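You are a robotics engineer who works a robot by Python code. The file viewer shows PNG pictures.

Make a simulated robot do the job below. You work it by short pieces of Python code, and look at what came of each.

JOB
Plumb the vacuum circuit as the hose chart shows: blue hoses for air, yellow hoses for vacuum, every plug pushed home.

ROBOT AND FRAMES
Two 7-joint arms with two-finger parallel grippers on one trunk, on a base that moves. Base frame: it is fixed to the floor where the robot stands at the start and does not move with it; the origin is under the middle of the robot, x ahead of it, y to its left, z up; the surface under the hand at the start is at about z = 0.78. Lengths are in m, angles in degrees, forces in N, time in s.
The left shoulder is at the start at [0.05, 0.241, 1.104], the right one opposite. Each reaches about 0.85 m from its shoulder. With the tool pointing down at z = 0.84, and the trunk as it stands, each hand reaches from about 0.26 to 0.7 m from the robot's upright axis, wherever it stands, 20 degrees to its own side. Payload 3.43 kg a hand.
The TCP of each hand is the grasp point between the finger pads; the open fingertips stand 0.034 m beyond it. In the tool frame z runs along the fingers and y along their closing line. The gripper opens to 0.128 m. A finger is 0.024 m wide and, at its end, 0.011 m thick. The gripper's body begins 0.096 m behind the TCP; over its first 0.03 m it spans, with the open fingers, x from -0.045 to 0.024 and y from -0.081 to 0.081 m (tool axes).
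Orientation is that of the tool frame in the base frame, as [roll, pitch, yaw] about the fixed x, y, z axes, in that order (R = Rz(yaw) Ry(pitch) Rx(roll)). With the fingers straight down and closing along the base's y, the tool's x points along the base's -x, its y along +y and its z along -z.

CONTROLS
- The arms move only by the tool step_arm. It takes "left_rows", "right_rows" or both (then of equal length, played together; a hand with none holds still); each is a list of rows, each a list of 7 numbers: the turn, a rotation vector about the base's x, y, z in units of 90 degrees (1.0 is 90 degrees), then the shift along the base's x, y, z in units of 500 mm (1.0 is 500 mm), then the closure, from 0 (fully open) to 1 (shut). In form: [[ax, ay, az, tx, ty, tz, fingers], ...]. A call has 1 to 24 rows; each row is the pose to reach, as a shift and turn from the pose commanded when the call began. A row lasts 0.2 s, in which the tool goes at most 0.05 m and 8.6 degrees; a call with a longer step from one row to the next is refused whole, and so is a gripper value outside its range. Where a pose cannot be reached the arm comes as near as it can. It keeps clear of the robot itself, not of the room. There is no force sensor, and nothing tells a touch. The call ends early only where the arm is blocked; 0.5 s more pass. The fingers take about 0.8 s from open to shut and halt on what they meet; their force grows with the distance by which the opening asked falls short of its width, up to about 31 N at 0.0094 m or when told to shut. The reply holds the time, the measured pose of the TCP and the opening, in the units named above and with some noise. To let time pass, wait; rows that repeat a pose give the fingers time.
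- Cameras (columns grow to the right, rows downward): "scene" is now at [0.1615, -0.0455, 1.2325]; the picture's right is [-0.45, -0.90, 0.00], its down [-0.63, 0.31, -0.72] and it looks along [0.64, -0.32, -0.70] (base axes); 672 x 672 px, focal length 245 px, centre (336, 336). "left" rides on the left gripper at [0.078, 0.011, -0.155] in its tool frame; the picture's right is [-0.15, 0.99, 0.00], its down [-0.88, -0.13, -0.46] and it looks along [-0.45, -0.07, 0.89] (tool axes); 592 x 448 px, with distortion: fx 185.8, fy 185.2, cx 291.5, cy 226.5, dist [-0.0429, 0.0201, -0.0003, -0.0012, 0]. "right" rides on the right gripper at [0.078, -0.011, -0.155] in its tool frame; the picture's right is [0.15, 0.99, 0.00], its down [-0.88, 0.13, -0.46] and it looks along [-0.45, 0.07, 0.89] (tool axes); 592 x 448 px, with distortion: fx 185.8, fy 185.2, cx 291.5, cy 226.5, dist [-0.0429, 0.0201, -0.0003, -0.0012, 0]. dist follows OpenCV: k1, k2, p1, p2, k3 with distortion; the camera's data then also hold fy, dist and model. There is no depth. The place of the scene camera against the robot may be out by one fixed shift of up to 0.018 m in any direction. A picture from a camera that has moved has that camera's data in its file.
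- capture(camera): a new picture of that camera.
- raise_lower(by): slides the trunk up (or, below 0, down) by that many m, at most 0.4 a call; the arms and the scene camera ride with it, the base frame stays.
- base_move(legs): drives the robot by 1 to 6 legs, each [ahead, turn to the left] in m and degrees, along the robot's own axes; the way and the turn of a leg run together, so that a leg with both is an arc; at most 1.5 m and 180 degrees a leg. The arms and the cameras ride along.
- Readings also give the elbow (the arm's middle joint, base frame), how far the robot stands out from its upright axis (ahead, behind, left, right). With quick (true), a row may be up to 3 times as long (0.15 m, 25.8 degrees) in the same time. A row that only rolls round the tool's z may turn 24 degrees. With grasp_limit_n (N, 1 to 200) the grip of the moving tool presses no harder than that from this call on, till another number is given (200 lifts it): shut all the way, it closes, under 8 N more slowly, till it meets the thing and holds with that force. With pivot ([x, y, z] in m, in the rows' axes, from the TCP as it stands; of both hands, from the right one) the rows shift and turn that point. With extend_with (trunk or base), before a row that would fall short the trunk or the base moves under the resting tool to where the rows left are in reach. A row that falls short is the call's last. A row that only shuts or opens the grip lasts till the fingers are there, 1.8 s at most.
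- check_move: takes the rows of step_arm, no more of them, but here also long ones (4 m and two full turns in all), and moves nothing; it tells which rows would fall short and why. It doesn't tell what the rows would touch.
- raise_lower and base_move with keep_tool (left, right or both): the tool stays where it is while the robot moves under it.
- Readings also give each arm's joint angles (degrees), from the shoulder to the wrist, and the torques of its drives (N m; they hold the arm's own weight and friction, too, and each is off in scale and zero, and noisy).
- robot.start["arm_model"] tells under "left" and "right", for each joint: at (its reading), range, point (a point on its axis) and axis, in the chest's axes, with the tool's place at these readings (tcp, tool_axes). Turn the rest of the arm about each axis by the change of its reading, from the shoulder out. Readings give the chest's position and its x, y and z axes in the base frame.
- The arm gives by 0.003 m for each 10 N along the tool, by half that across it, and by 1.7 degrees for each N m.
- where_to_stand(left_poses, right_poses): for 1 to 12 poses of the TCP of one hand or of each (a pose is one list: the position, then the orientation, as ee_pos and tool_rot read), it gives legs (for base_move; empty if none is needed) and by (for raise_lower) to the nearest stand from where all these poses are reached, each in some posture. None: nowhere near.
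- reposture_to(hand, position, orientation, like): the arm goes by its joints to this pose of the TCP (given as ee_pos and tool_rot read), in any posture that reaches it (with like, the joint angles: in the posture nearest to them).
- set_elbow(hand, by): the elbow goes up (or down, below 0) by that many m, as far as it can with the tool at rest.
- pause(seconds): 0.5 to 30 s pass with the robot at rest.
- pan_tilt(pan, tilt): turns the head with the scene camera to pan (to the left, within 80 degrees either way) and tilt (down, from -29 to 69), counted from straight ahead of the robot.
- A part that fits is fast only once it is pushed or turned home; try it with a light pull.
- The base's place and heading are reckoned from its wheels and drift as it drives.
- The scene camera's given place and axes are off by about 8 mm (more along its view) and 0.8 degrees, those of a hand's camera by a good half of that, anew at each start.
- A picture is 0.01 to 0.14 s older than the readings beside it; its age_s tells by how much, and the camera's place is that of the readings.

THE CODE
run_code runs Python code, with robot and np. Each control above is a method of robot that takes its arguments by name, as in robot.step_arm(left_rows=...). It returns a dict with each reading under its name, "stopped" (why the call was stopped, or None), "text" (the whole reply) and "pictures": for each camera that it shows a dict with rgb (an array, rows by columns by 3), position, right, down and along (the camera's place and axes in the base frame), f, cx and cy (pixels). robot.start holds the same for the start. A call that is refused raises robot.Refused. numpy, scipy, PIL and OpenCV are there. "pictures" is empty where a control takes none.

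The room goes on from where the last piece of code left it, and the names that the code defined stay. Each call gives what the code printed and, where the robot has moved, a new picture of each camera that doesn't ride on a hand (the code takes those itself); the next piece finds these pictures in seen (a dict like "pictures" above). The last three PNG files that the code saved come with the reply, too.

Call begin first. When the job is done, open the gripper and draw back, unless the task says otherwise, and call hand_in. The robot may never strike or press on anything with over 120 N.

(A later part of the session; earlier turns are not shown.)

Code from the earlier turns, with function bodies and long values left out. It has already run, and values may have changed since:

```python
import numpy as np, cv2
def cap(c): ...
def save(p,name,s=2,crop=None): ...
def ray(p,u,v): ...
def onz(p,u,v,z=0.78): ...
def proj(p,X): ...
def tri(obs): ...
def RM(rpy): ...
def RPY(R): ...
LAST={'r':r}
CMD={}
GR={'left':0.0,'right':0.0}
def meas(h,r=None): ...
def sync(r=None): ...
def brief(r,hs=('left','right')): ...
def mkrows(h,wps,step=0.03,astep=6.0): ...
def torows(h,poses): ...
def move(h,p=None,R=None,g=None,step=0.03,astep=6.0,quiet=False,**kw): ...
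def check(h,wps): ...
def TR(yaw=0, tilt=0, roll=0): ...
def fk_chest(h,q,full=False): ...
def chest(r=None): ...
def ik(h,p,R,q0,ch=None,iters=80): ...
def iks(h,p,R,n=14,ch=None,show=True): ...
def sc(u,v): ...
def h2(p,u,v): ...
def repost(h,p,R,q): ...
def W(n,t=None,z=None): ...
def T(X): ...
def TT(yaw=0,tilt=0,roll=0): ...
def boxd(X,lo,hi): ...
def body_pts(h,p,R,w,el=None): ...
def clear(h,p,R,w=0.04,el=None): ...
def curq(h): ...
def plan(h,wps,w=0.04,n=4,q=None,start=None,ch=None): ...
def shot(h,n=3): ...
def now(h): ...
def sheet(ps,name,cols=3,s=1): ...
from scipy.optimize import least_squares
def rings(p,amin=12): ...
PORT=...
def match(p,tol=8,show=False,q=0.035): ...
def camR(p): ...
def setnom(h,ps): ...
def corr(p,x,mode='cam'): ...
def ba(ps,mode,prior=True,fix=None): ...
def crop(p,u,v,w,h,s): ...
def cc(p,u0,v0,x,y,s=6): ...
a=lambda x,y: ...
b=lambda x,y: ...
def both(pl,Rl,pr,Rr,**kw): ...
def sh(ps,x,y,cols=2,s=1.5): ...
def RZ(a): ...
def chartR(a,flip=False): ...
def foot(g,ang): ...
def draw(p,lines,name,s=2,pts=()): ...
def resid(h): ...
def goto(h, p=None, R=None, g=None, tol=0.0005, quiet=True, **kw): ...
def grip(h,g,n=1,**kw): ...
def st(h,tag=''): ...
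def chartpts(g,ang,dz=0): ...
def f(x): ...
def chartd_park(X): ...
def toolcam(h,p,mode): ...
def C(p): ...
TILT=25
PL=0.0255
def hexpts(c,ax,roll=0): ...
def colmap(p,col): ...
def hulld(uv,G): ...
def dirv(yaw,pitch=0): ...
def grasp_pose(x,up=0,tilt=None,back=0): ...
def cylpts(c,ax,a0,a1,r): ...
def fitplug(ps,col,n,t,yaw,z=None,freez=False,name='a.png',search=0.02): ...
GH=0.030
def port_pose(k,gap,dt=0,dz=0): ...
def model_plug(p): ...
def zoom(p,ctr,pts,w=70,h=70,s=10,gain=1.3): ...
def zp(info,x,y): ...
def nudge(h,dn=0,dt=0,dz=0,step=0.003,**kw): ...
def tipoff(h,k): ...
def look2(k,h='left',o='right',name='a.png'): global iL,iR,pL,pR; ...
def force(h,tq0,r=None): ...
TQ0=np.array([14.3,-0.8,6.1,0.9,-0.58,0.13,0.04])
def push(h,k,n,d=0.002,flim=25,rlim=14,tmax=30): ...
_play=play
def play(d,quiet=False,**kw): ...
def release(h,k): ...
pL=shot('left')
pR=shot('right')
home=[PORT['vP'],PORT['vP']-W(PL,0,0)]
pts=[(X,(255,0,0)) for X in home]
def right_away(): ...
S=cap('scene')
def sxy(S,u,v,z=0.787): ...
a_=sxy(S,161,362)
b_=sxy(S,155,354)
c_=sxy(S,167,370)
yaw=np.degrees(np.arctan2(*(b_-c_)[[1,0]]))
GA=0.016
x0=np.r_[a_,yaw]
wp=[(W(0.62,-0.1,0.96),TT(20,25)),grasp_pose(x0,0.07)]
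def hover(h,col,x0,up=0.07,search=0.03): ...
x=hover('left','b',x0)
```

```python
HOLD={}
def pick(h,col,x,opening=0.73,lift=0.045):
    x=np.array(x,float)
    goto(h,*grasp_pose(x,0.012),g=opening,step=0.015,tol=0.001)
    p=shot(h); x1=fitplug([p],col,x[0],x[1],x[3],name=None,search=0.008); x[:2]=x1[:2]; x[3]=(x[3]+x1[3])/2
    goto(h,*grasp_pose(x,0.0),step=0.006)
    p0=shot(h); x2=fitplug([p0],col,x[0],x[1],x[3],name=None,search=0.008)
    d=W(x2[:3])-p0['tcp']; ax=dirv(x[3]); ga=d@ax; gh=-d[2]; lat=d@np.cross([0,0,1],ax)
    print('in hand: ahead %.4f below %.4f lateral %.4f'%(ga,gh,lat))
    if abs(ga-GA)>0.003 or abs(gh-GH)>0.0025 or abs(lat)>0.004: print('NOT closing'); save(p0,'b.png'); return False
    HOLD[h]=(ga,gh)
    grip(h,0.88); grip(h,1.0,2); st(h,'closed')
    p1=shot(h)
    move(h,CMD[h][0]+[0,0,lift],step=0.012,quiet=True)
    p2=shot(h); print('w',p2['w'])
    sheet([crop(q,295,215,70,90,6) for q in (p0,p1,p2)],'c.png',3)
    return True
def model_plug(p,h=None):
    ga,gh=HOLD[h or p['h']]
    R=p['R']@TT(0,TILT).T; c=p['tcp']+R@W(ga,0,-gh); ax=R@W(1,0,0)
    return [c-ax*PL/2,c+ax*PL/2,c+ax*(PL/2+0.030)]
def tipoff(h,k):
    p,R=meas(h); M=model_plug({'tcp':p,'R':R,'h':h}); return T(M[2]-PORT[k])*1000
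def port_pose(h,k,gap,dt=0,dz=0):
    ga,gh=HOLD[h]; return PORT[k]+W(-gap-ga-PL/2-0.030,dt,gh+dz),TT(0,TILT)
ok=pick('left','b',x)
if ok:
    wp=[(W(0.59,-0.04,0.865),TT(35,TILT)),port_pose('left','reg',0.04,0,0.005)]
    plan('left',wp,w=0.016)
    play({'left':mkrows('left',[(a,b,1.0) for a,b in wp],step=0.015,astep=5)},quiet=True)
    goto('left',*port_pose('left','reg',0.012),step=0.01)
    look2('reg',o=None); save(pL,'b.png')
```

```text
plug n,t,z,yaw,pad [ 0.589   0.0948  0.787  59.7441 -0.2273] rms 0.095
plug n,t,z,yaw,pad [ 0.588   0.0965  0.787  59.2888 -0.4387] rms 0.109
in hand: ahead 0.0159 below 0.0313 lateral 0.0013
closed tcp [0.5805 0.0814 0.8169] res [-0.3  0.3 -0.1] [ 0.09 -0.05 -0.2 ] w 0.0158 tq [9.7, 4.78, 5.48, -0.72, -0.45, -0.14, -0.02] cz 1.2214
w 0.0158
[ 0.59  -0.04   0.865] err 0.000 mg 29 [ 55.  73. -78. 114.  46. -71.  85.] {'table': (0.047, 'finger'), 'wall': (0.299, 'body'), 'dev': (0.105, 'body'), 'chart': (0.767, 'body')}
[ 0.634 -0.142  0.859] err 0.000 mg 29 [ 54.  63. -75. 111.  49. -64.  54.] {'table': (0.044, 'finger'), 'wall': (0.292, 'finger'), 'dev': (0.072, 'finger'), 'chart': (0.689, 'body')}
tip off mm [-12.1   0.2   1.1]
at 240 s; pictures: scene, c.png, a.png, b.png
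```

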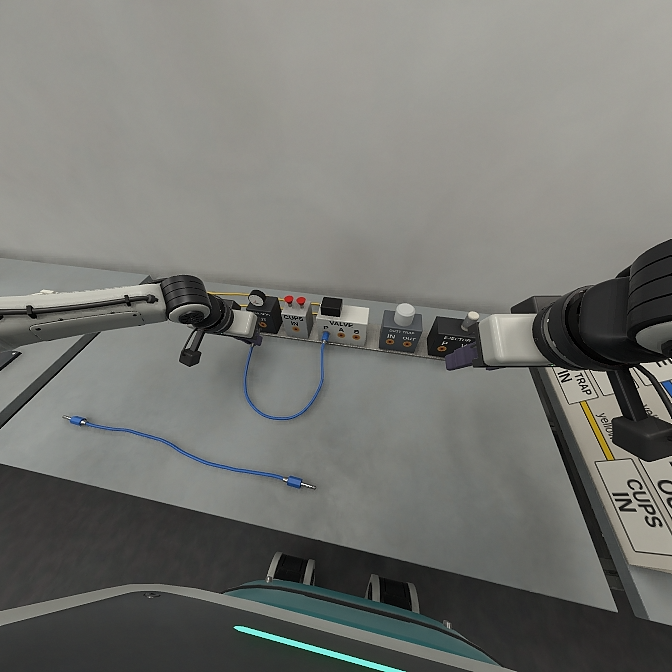

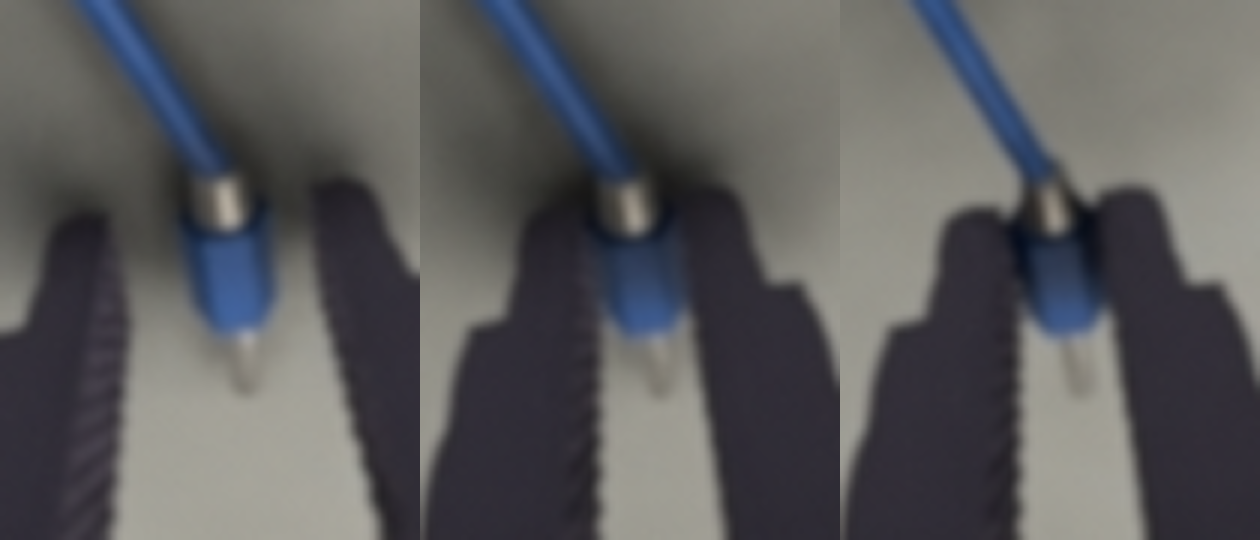

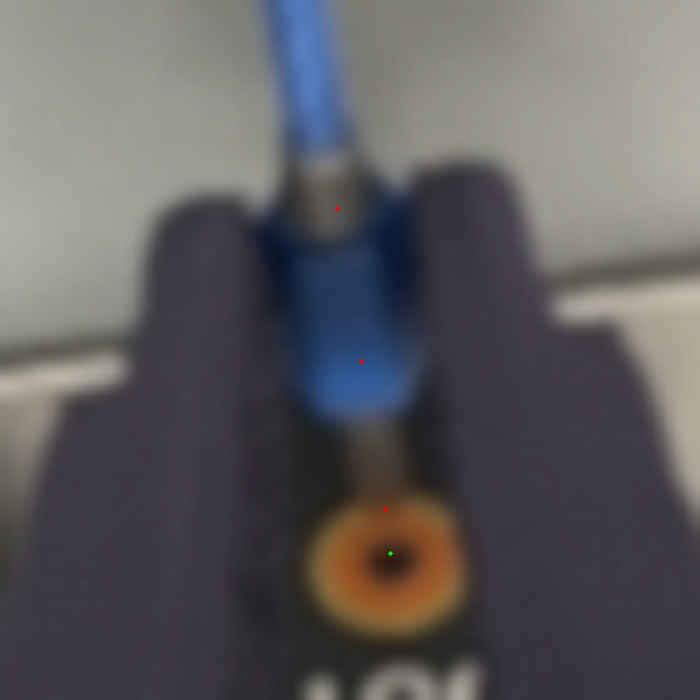

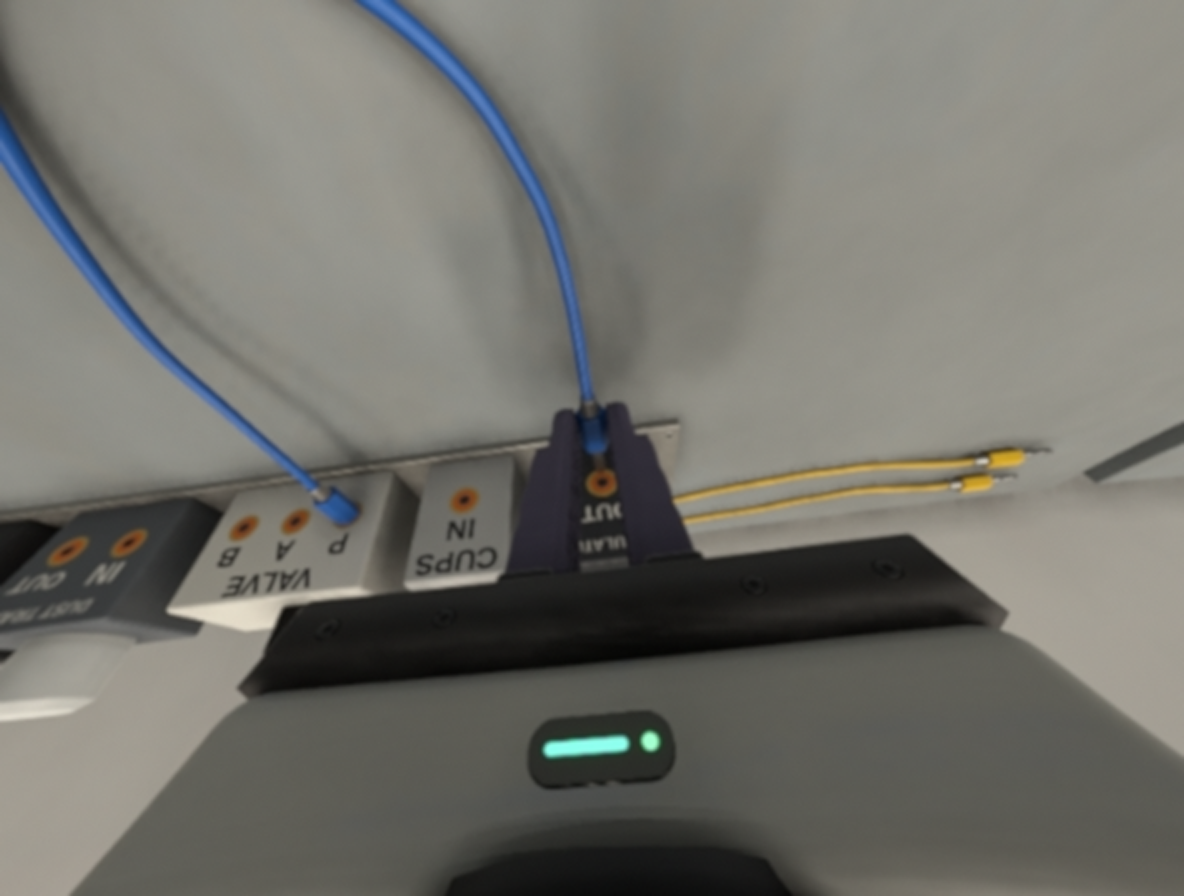

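```python
USED={'vP'}
def refine(p):
    q=C(p); o={k:v for k,v in match(q,5,q=0.024).items() if k not in USED}
    def f(d):
        qq=dict(q); qq['position']=q['position']+d
        return np.r_[np.concatenate([(proj(qq,PORT[k])-uv)/0.3 for k,uv in o.items()]),d/0.0012]
    if not o: return np.zeros(3),o
    s=least_squares(f,np.zeros(3),x_scale=0.001,loss='soft_l1'); return s.x,o
def est(h,k):
    p=shot(h); d,o=refine(p); t_=T(model_plug(p)[2]+d-PORT[k])*1000
    print('reading',tipoff(h,k).round(1),'vision',t_.round(1),list(o)); return t_
HOLD['left']=(0.0159,0.0303)
def approach(h,k):
    t_=est(h,k)
    nudge(h,(-7-t_[0])/1000,-t_[1]/1000,-t_[2]/1000); t_=est(h,k)
    nudge(h,(-2.5-t_[0])/1000,-0.7*t_[1]/1000,-0.7*t_[2]/1000); t_=est(h,k)
    return t_
t_=approach('left','reg'); look2('reg',o=None)
TQ0=np.array(LAST['r']['left_joint torques'])
```

```text
reading [-12.2   0.2   2.1] vision [-13.7   0.3   1. ] ['cups', 'vA', 'vB', 'dIN', 'dOUT']
reading [-6.7 -0.6 -0.5] vision [-5.6  0.5 -0.8] ['cups', 'vA', 'vB', 'dIN']
reading [-2.5  0.7  1.1] vision [-3.   0.3  0.2] ['cups', 'vA', 'vB', 'dIN']
tip off mm [-2.6  0.5  0.9]
at 244 s; pictures: scene, a.png
```

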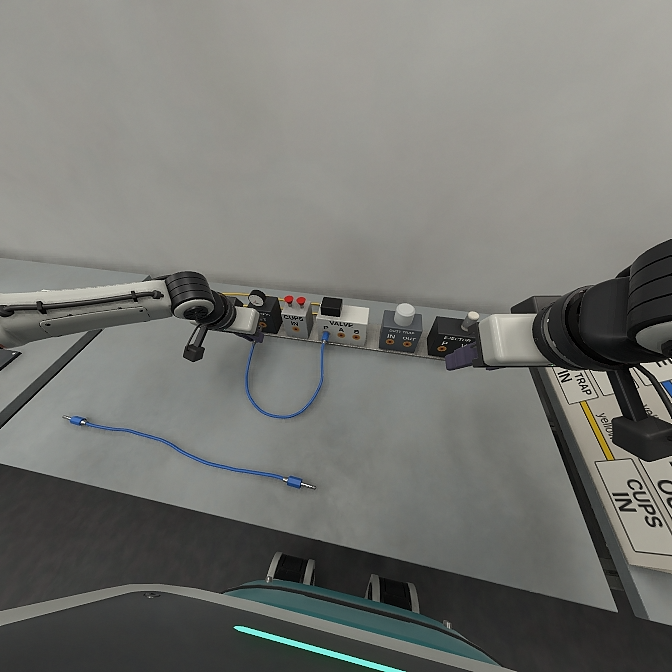

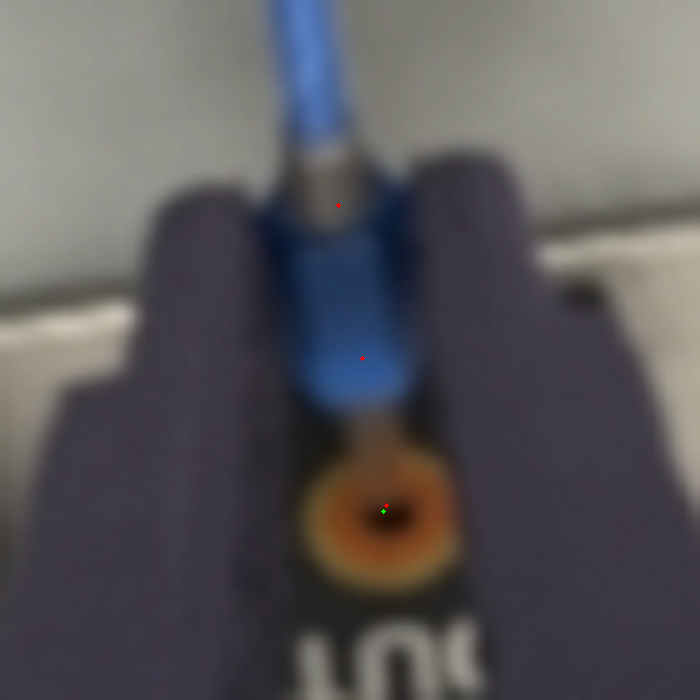

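```python
def insert(h,k):
    global TQ0
    tq=[LAST['r'][h+'_joint torques']]+[robot.pause(seconds=0.5)[h+'_joint torques'] for i in range(2)]; TQ0=np.mean(tq,0)
    log=[]
    for i in range(24):
        tp=tipoff(h,k); r=nudge(h,0.003 if tp[0]<26 else 0.002); rs_,ra=resid(h); F=force(h,TQ0); tp=tipoff(h,k)
        log.append('%.1f/%.0fN'%(tp[0],F[0]))
        if r['stopped']: break
        if tp[0]<9 and F[0]>7: print(' '.join(log)); print('resists at the mouth',tp,F); return False
        if F[0]>19 or rs_[0]<-12 or tp[0]>35: break
    print(' '.join(log)); print('end',tp.round(1),'F',F.round(1),'res',rs_.round(1),ra.round(1))
    return tp[0]>27
def pulltest(h,k):
    a=tipoff(h,k)[0]; d=resid(h)[0][0]/1000
    nudge(h,d); nudge(h,-0.002); nudge(h,-0.002)
    print('pull: moved %.1f mm at'%(tipoff(h,k)[0]-a),force(h,TQ0).round(1))
ok=insert('left','reg'); look2('reg',o=None)
```

```text
0.8/-0N 2.4/4N 2.6/9N
resists at the mouth [2.613  0.791  0.7204] [ 9.2233  0.1771 -2.7737]
tip off mm [2.6 0.7 0.6]
at 247 s; pictures: scene, a.png
```

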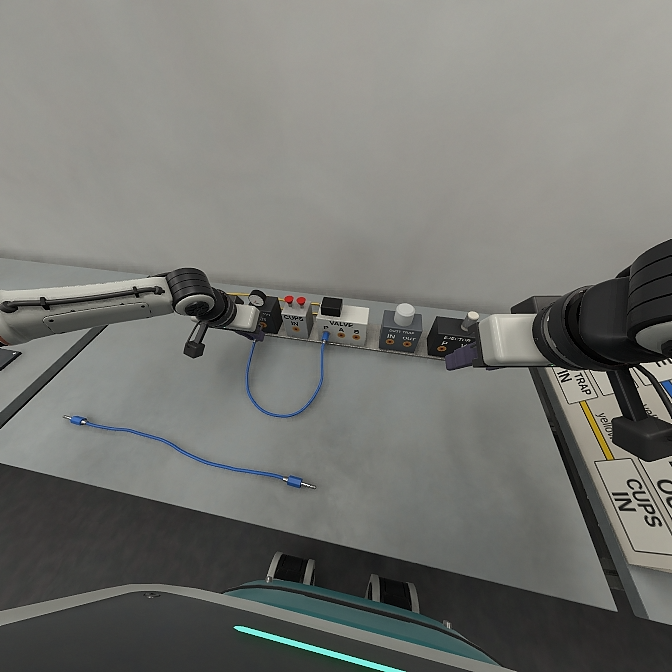

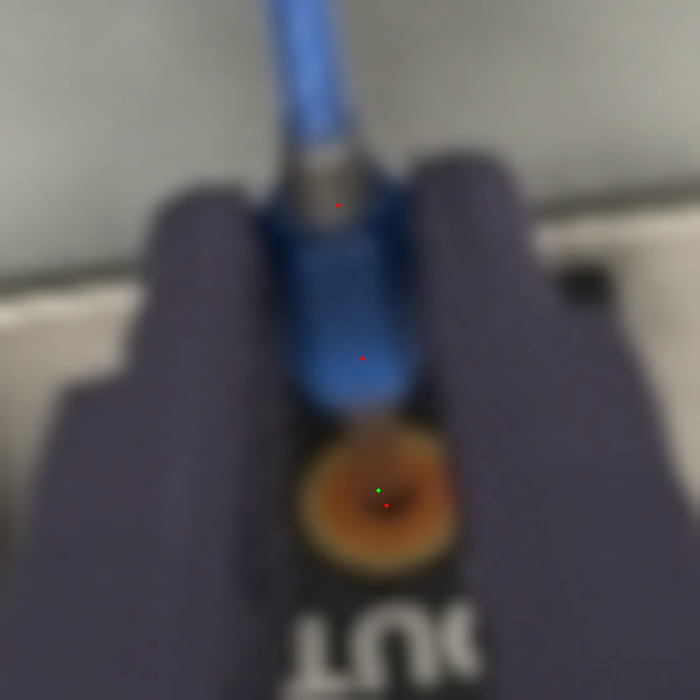

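```python
d=resid('left')[0][0]/1000
nudge('left',d-0.005); t_=est('left','reg')
nudge('left',0.001,(0.8-t_[1])/1000,(1.4-t_[2])/1000); t_=est('left','reg'); look2('reg',o=None,name='b.png')
ok=insert('left','reg'); look2('reg',o=None)
```

```text
reading [-1.7 -0.   0.7] vision [-2.1 -0.  -0.1] ['cups', 'vA', 'vB', 'dIN']
reading [-0.5  0.3  1.8] vision [-1.5  0.7  1.2] ['cups', 'vA', 'vB', 'dIN']
tip off mm [-0.6  0.3  1.7]
2.4/0N 4.6/1N 7.2/-0N 10.7/1N 11.3/4N 14.8/4N 17.0/3N 18.6/6N 19.3/10N 22.9/10N 27.4/9N 29.2/9N 29.4/11N 29.4/13N 29.4/17N 30.6/21N
end [30.6 -1.   1. ] F [21.2 -0.8 -5.9] res [-10.5  -0.9   0.5] [-0.1  1.5 -0.2]
tip off mm [30.5 -0.9  0.8]
at 260 s; pictures: scene, b.png, a.png
```

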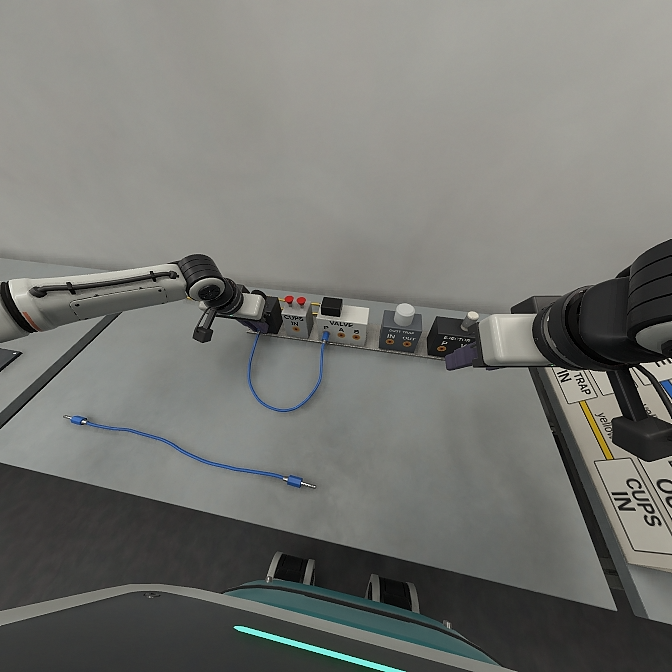

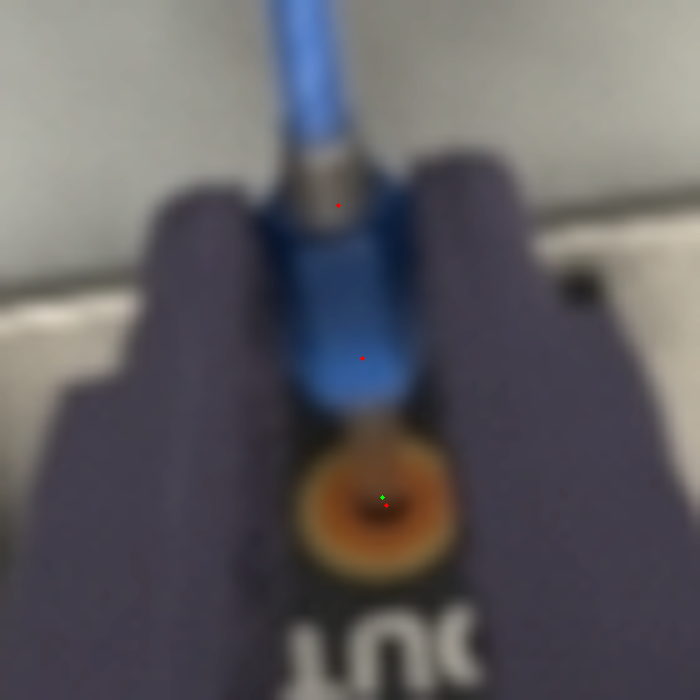

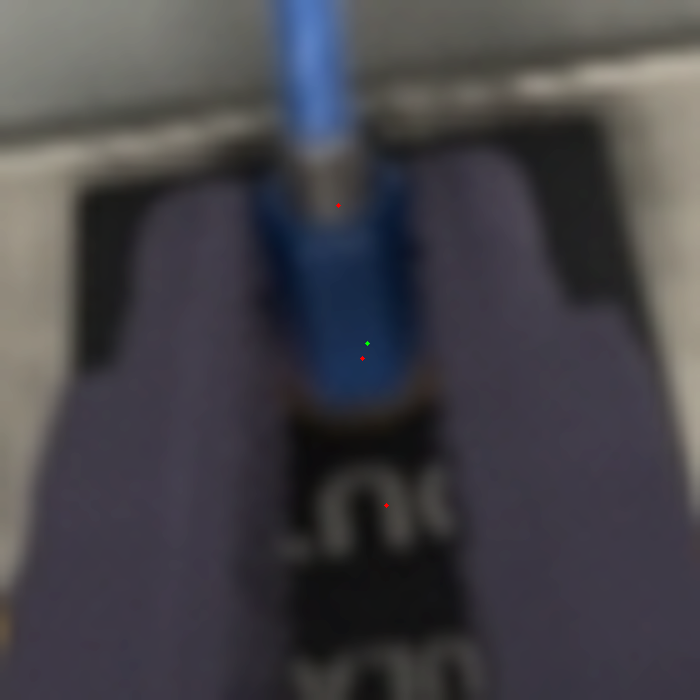

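```python
pulltest('left','reg'); release('left','reg'); USED.add('reg')
pL=shot('left'); save(pL,'c.png')
S=cap('scene')
a_=sxy(S,294,482); b_=sxy(S,316,488); c_=sxy(S,282,479); yaw=np.degrees(np.arctan2(*(b_-c_)[[1,0]])); print(a_,yaw)
x0=np.r_[a_,yaw]
wp=[(W(0.52,-0.22,0.93),TT(-50,25)),grasp_pose(x0,0.07),grasp_pose(x0,0.0),grasp_pose([0.41,-0.45,0.787,-85],0.03),grasp_pose([0.50,-0.57,0.787,-55],0.0)]
plan('left',wp); r=check('left',wp)
```

```text
pull: moved 0.3 mm at [-3.3 -0.7  4.3]
reseat [30.9  0.7  1.9] [11.1 -1.4 -0.6]
[ 0.3807 -0.3333  0.787 ] -92.14511166937547
[ 0.52 -0.22  0.93] err 0.000 mg 11 [ 64.  77. -80. 132.  73. -58.   7.] {'table': (0.111, 'finger'), 'wall': (0.283, 'finger'), 'dev': (0.064, 'finger'), 'chart': (0.65, 'finger')}
[ 0.381 -0.317  0.887] err 0.000 mg 0 [ 50.  66. -81. 144.  65. -62. -17.] {'table': (0.071, 'finger'), 'wall': (0.391, 'body'), 'dev': (0.199, 'body'), 'chart': (0.559, 'finger')}
[ 0.381 -0.317  0.817] err 0.000 mg 2 [ 35.  62. -79. 135.  55. -58. -22.] {'table': (0.001, 'finger'), 'wall': (0.481, 'body'), 'dev': (0.262, 'body'), 'chart': (0.55, 'finger')}
[ 0.409 -0.434  0.847] err 0.000 mg 9 [ 40.  36. -78. 130.  47. -75.   1.] {'table': (0.009, 'finger'), 'wall': (0.458, 'body'), 'dev': (0.245, 'body'), 'chart': (0.436, 'finger')}
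[ 0.491 -0.557  0.817] err 0.000 mg 19 [ 43.   9. -81. 104.  31. -78.  32.] {'table': (0.001, 'finger'), 'wall': (0.39, 'body'), 'dev': (0.173, 'body'), 'chart': (0.299, 'finger')}
every row is in reach
at 267 s; pictures: scene, c.png
```

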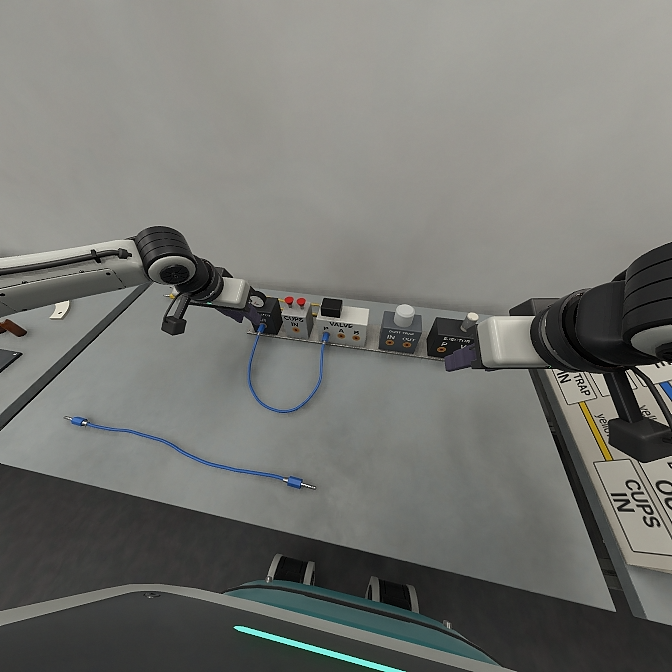

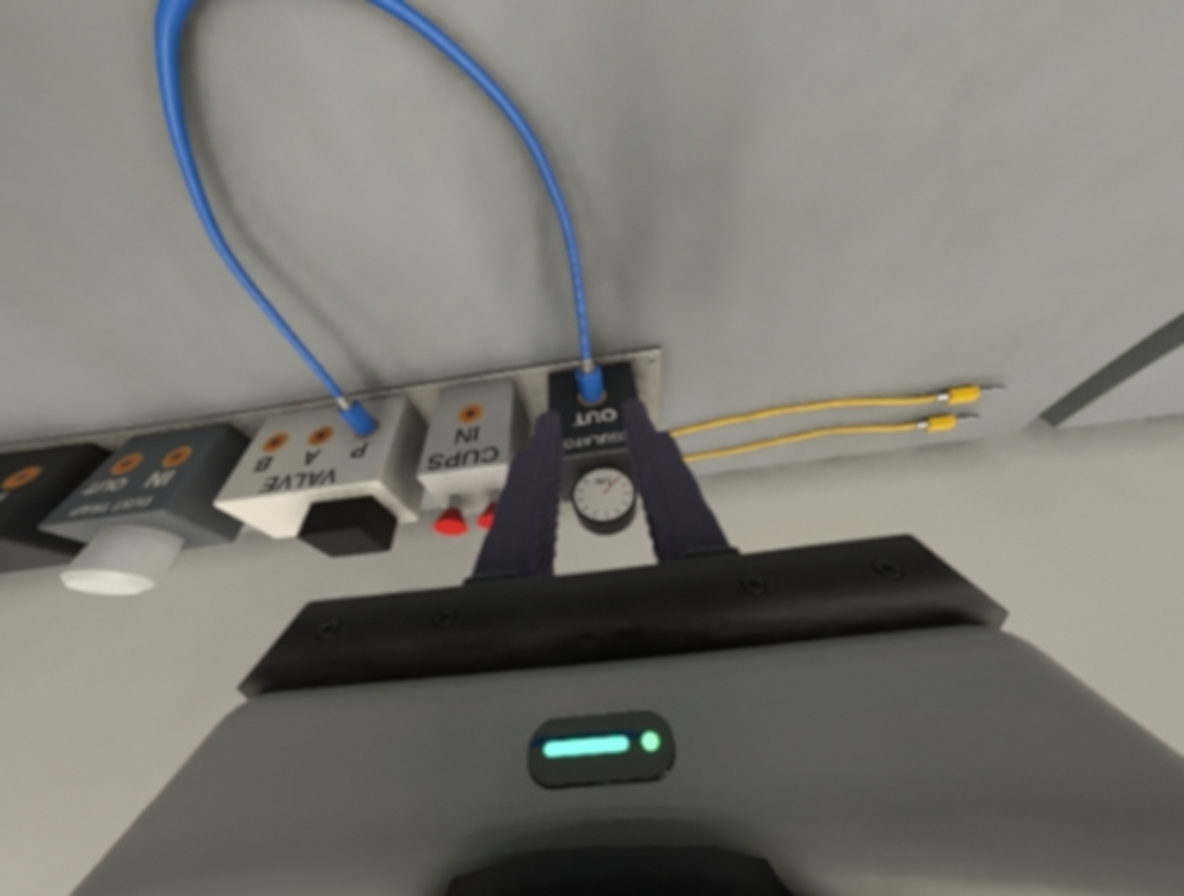

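```python
move('right',W(0.58,-0.76,1.1),TT(0,20),quiet=True); print(now('right'))
move('left',*wp[0],quiet=True)
x=hover('left','b',x0,up=0.04); brief(LAST['r'])
```

```text
{'table': (0.283, 'finger'), 'wall': (0.347, 'finger'), 'dev': (0.189, 'finger'), 'chart': (0.112, 'arm')}
plug n,t,z,yaw,pad [  0.3876  -0.3306   0.787  -92.8358  -0.007 ] rms 0.067
left [0.3129, -0.3859, 0.8581] [-179.9, 24.9, 76.5] w 0.0443 q [64.3, 64.5, -102.4, 140.6, 60.8, -52.9, -14.0] elb [0.3293, 0.0026, 1.1511]
right [0.4222, -0.8582, 1.0992] [-179.7, 20.3, 169.3] w 0.0516 q [82.6, 70.2, -60.5, 122.8, 83.9, -97.9, 49.9] elb [0.1223, -1.0178, 1.2133]
at 274 s; pictures: scene, a.png, b.png
```

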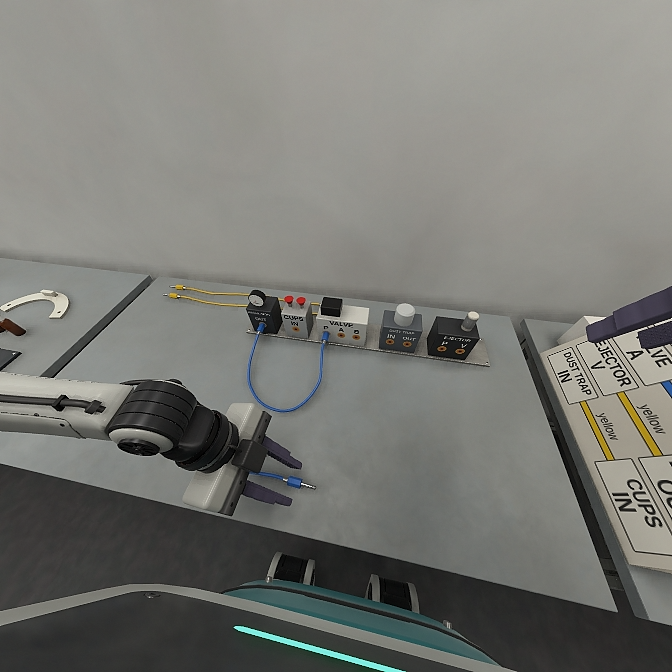

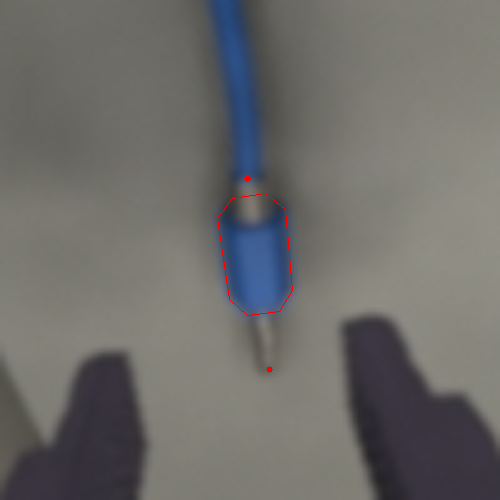

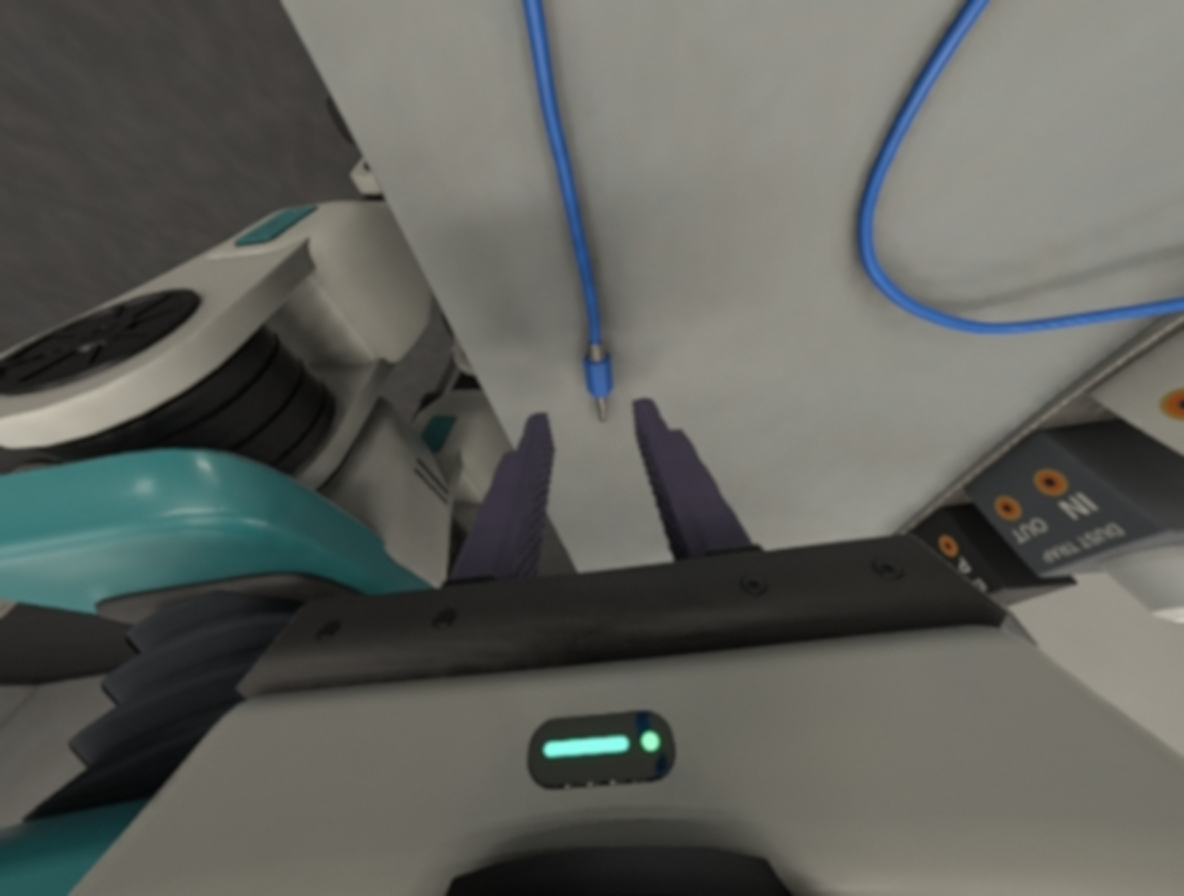

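```python
def carry(h,wps,step=0.015,astep=5):
    return play({h:mkrows(h,[(a,b,1.0) for a,b in wps],step=step,astep=astep)},quiet=True)
def putdown(h,x):
    ga,gh=HOLD[h]
    pp=W(x[:3])-dirv(x[3])*ga+[0,0,gh]
    goto(h,pp+[0,0,0.008],TT(x[3],TILT),step=0.012,tol=0.001); move(h,pp+[0,0,0.0005],step=0.004,quiet=True)
    grip(h,0.86); grip(h,0.7); move(h,pp+[0,0,0.06],step=0.015,quiet=True)
ok=pick('left','b',x,lift=0.02)
if ok:
    carry('left',[grasp_pose([0.42,-0.45,0.787,-85],0.025),grasp_pose([0.50,-0.57,0.787,-60],0.02)])
    putdown('left',[0.50,-0.57,0.787,-60]); pL=shot('left'); xb=fitplug([pL],'b',0.5,-0.57,-60)
    move('left',W(0.50,-0.25,1.0),TT(0,25))
```

```text
plug n,t,z,yaw,pad [  0.3866  -0.3296   0.787  -92.0928  -0.1361] rms 0.073
plug n,t,z,yaw,pad [  0.3873  -0.3314   0.787  -93.2757  -0.3929] rms 0.091
in hand: ahead 0.0177 below 0.0310 lateral 0.0007
closed tcp [ 0.3871 -0.3138  0.818 ] res [-0.1 -0.1  1. ] [ 0.1  -0.    0.36] w 0.0156 tq [7.68, 1.18, 4.12, 3.2, 0.0, 0.39, 0.0] cz 1.2209
w 0.0156
plug n,t,z,yaw,pad [  0.4996  -0.5702   0.787  -64.2552  -0.2607] rms 0.094
left [0.4316, -0.3971, 0.9795] [179.6, 25.0, 158.2] w 0.0386 q [61.7, 46.0, -69.8, 143.8, 52.5, -100.2, 76.2] elb [0.3884, -0.0737, 1.1218]
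at 294 s; pictures: scene, c.png, a.png
```

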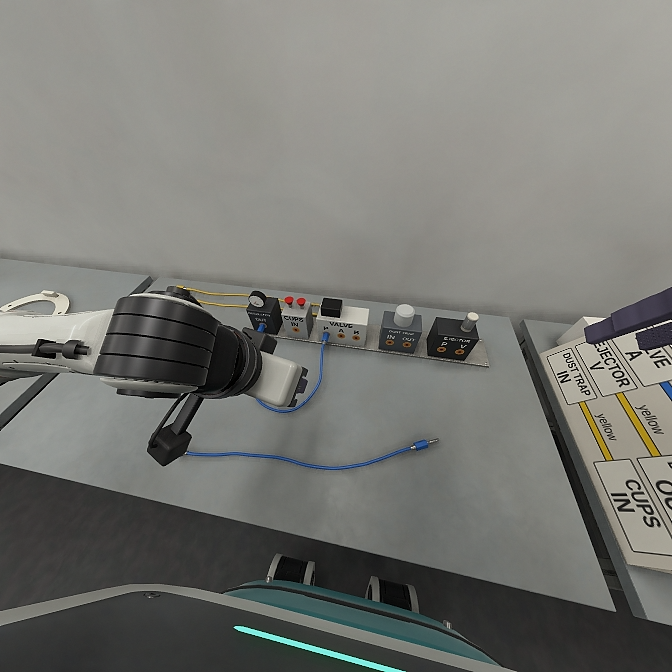

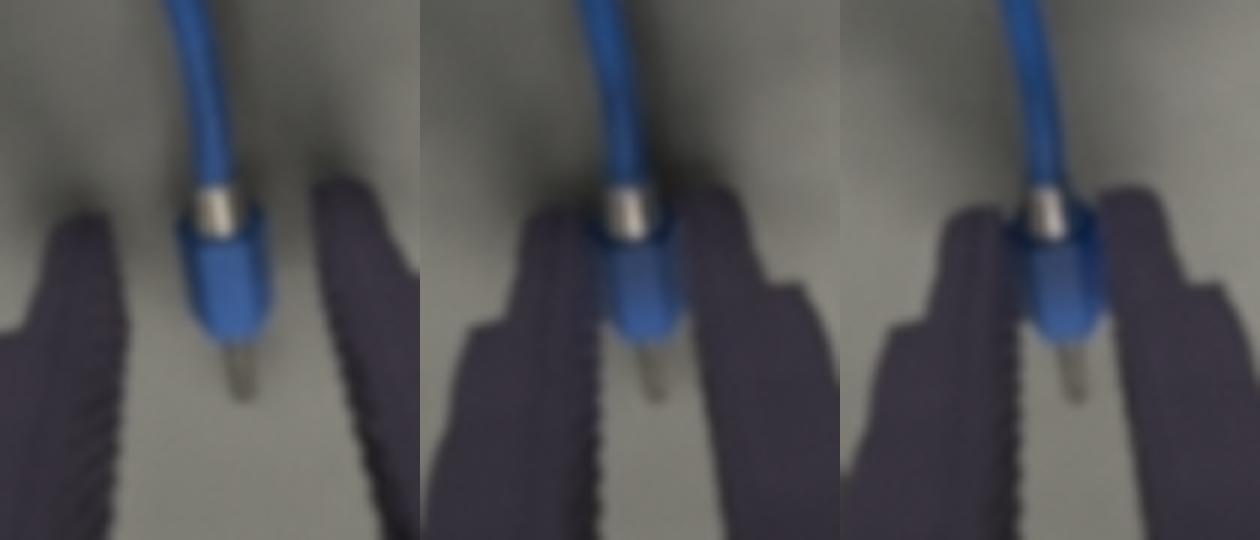

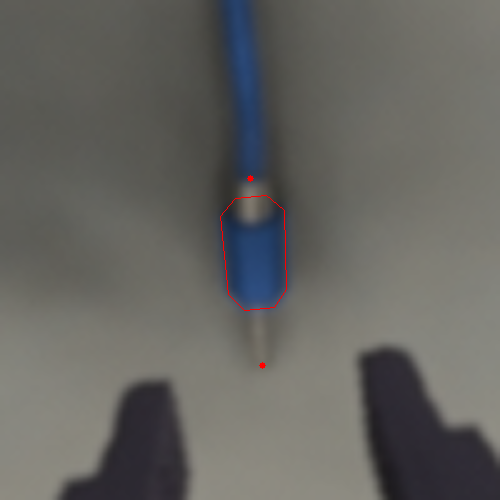

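```python
print(LAST['r']['text'][:300], LAST['r']['stopped'])
_play0=_play
def play(d,quiet=False,**kw):
    n=max(len(v) for v in d.values())
    d={h:v+[v[-1]]*(n-len(v)) for h,v in d.items()}
    for i in range(0,n,24):
        a={h+'_rows':torows(h,v[i:i+24]) for h,v in d.items()}
        r=robot.step_arm(**a,**kw); LAST['r']=r
        for h,v in d.items():
            p,R,g=v[i:i+24][-1]; CMD[h]=(p,R); GR[h]=g
        if r['stopped'] or 'short' in r['text']:
            print('STOPPED/SHORT',r['stopped'],[l for l in r['text'].splitlines() if 'short' in l]); r['stopped']=r['stopped'] or 'short'
            for h in d: CMD[h]=meas(h)
            break
    if not quiet: brief(r,list(d))
    return r
sync()
move('left',W(0.58,-0.18,1.0),TT(0,20))
wp=[(W(0.56,-0.66,0.98),TT(-20,25)),grasp_pose(xb,0.05),grasp_pose(xb,0.0),(W(0.56,-0.61,0.86),TT(-25,25)),(W(0.65,-0.62,0.855),TT(0,25))]
plan('right',wp); r=check('right',wp)
```

```text
clock: 294.4
left_ee_pos: [0.4316, -0.3971, 0.9795]
left_tool_rot: [179.6, 25.0, 158.2]
left_gripper_width: 0.0386
left_joint angles: [61.7, 46.0, -69.8, 143.8, 52.5, -100.2, 76.2]
left_joint torques: [9.92, 0.11, 4.49, 0.79, -0.57, -0.04, -0.03]
left_elbow: [0.3884, -0.0737, 1.1218]
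left hand out o None
left [0.5337, -0.2874, 0.9978] [-179.5, 20.0, 169.0] w 0.0386 q [62.7, 63.8, -59.1, 126.8, 67.5, -90.6, 56.9] elb [0.338, -0.0026, 1.1591]
[ 0.56 -0.66  0.98] err 0.000 mg 11 [ 86.  52. -92. 133.  60. -93. 102.] {'table': (0.164, 'finger'), 'wall': (0.349, 'finger'), 'dev': (0.147, 'finger'), 'chart': (0.116, 'arm')}
[ 0.493 -0.556  0.867] err 0.000 mg 7 [  75.   17. -103.  114.   63. -104.  165.] {'table': (0.051, 'finger'), 'wall': (0.363, 'body'), 'dev': (0.153, 'finger'), 'chart': (0.149, 'arm')}
[ 0.493 -0.556  0.817] err 0.000 mg 8 [  62.   18.  -99.  108.   50. -106.  159.] {'table': (0.001, 'finger'), 'wall': (0.381, 'body'), 'dev': (0.164, 'body'), 'chart': (0.189, 'arm')}
[ 0.56 -0.61  0.86] err 0.000 mg 10 [ 69.  38. -98. 121.  42. -91. 114.] {'table': (0.012, 'finger'), 'wall': (0.354, 'body'), 'dev': (0.135, 'finger'), 'chart': (0.124, 'arm')}
[ 0.65  -0.62   0.855] err 0.000 mg 25 [ 66.  43. -89. 107.  44. -72.  73.] {'table': (0.039, 'finger'), 'wall': (0.276, 'finger'), 'dev': (0.056, 'finger'), 'chart': (0.102, 'arm')}
every row is in reach
at 296 s; pictures: scene
```

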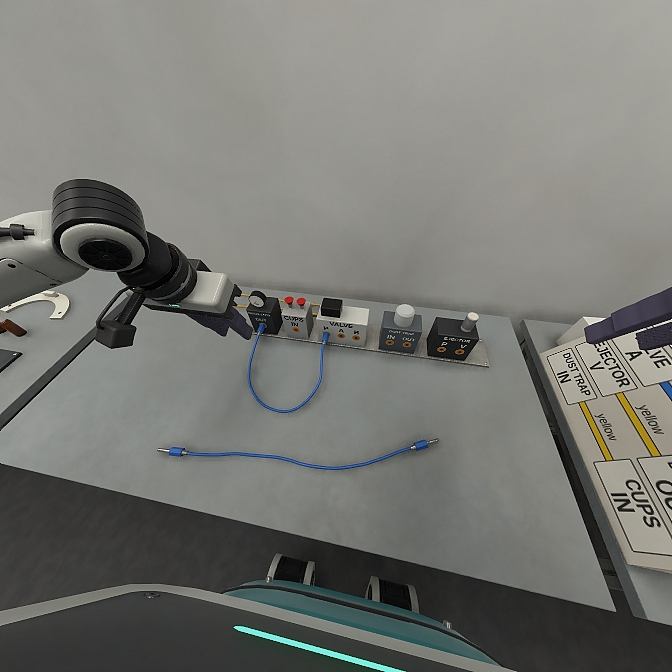

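```python
def play(d,quiet=False,**kw):
    n=max(len(v) for v in d.values())
    d={h:v+[v[-1]]*(n-len(v)) for h,v in d.items()}
    for i in range(0,n,24):
        a={h+'_rows':torows(h,v[i:i+24]) for h,v in d.items()}
        r=robot.step_arm(**a,**kw); LAST['r']=r
        for h,v in d.items():
            p,R,g=v[i:i+24][-1]; CMD[h]=(p,R); GR[h]=g
        L=[l for l in r['text'].splitlines() if 'short' in l or 'out of' in l]
        if r['stopped'] or L:
            print('STOPPED/SHORT',r['stopped'],L); r['stopped']=r['stopped'] or 'short'
            for h in d: CMD[h]=meas(h)
            break
    if not quiet: brief(r,list(d))
    return r
move('right',*wp[0],quiet=True)
x=hover('right','b',xb,up=0.05,search=0.015); brief(LAST['r'],['right'])
ok=pick('right','b',x)
if ok:
    carry('right',[(W(0.56,-0.60,0.865),TT(-30,25)),port_pose('right','eP',0.04,0,0.005)])
    goto('right',*port_pose('right','eP',0.012),step=0.01)
    look2('eP',h='right',o=None); save(pL,'b.png'); est('right','eP')
```

```text
plug n,t,z,yaw,pad [  0.4997  -0.5698   0.787  -64.5545  -0.013 ] rms 0.077
right [0.3762, -0.6417, 0.8671] [179.9, 25.2, 104.7] w 0.0444 q [68.3, 18.2, -96.3, 114.4, 57.9, -111.0, 161.3] elb [0.3182, -0.8428, 1.1058]
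plug n,t,z,yaw,pad [  0.4994  -0.5694   0.787  -64.379   -0.1978] rms 0.087
plug n,t,z,yaw,pad [  0.4997  -0.572    0.787  -64.1592  -0.5089] rms 0.111
in hand: ahead 0.0177 below 0.0297 lateral -0.0010
closed tcp [ 0.493  -0.5556  0.8166] res [ 0.6 -0.6 -0.4] [0.22 0.   0.31] w 0.0158 tq [11.34, -1.09, 5.42, 2.72, -0.21, -0.42, -0.03] cz 1.2189
w 0.0158
tip off mm [-10.7   0.7   0.9]
reading [-10.7   0.7   0.9] vision [-10.8   1.1   1.1] ['vA', 'vB', 'dIN', 'dOUT', 'eV']
at 316 s; pictures: scene, c.png, a.png, b.png
```

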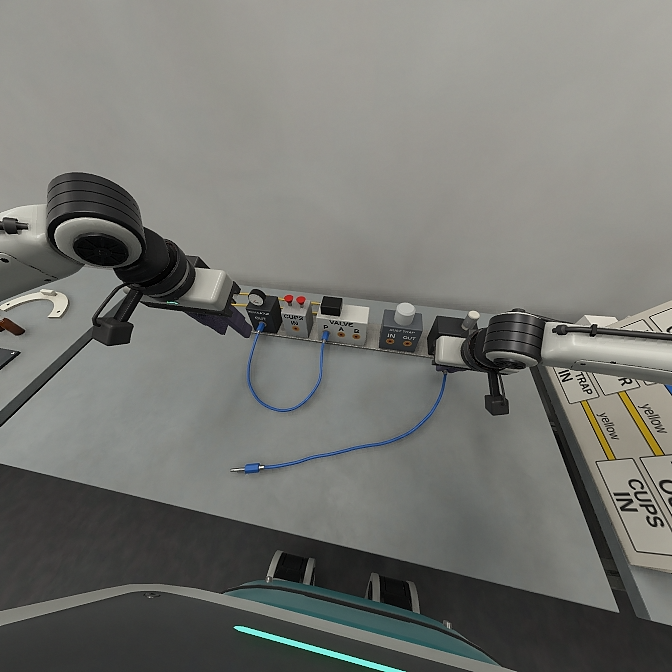

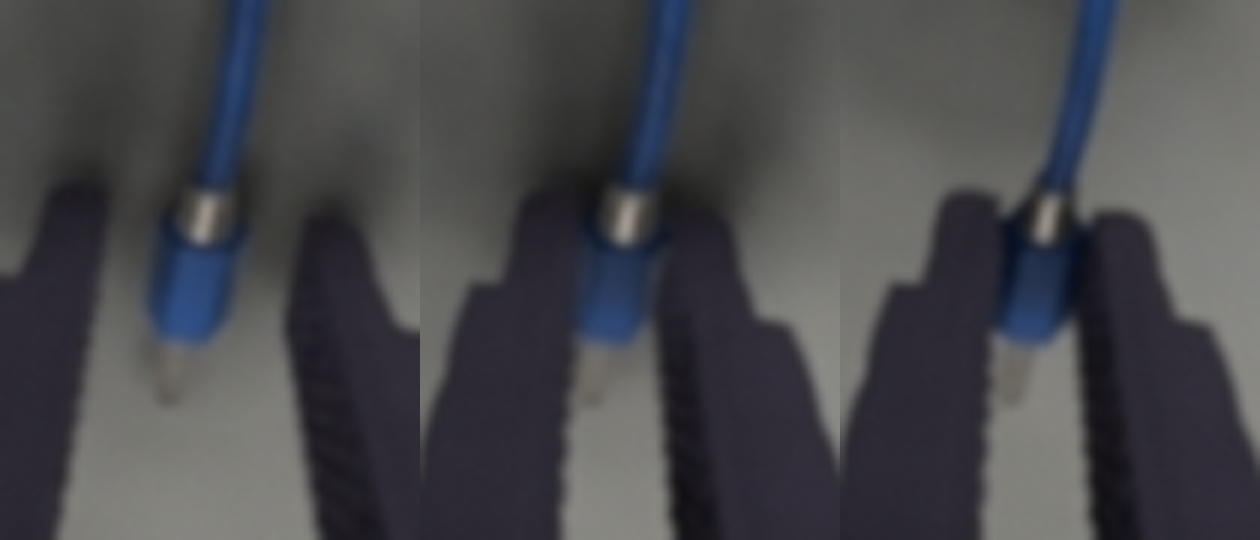

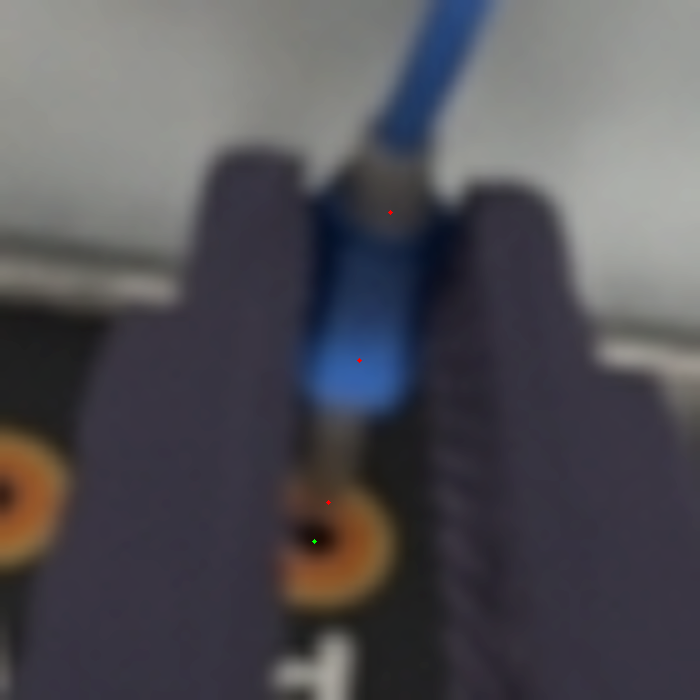

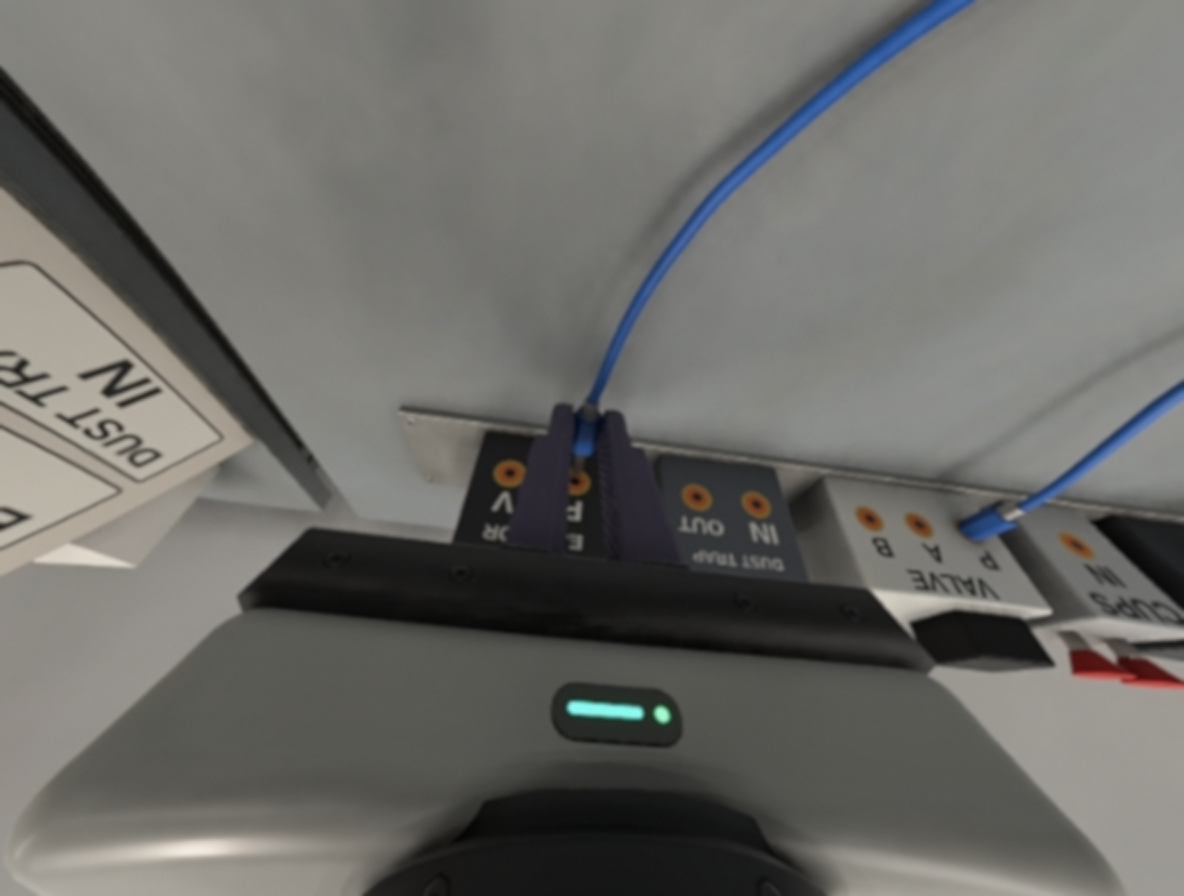

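```python
def approach(h,k,tt,tz):
    t_=est(h,k)
    if t_[0]<-8:
        nudge(h,(-6-t_[0])/1000,(tt-t_[1])/1000,(tz-t_[2])/1000); t_=est(h,k)
    for i in range(4):
        nudge(h,(-2.0-t_[0])/1000,0.7*(tt-t_[1])/1000,0.7*(tz-t_[2])/1000); t_=est(h,k)
        if abs(t_[1]-tt)<0.55 and abs(t_[2]-tz)<0.55: break
    return t_
approach('right','eP',0.3,0.5); look2('eP',h='right',o=None,name='b.png')
ok=insert('right','eP'); look2('eP',h='right',o=None)
```

```text
reading [-10.7   0.7   0.8] vision [-10.9   1.1   1.1] ['vA', 'vB', 'dIN', 'dOUT', 'eV']
reading [-6.1 -1.5  0.1] vision [-6.7 -0.5  0.3] ['vA', 'vB', 'dIN', 'dOUT']
reading [-2.1 -0.3  0.5] vision [-1.4  1.   1.1] ['vA', 'vB', 'dIN', 'dOUT', 'eV']
reading [-3.1  0.7  0.3] vision [-2.4  0.8 -0.1] ['vA', 'vB', 'dIN', 'dOUT', 'eV']
reading [-1.8 -0.5  0.7] vision [-1.9 -0.1  0.8] ['vA', 'vB', 'dIN', 'dOUT', 'eV']
tip off mm [-1.9 -0.5  0.6]
1.1/0N 3.0/1N 7.1/1N 8.9/2N 12.1/3N 14.8/3N 17.4/3N 19.3/5N 20.8/8N 20.6/12N 25.5/9N 28.6/9N 31.2/9N 31.6/13N 31.6/16N 31.0/19N 31.1/22N
end [31.1  0.8 -2.1] F [21.6 -0.5 -1. ] res [-11.4   1.7  -0. ] [-0.   1.6  0.1]
tip off mm [31.1  0.8 -2.3]
at 332 s; pictures: scene, b.png, a.png
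```

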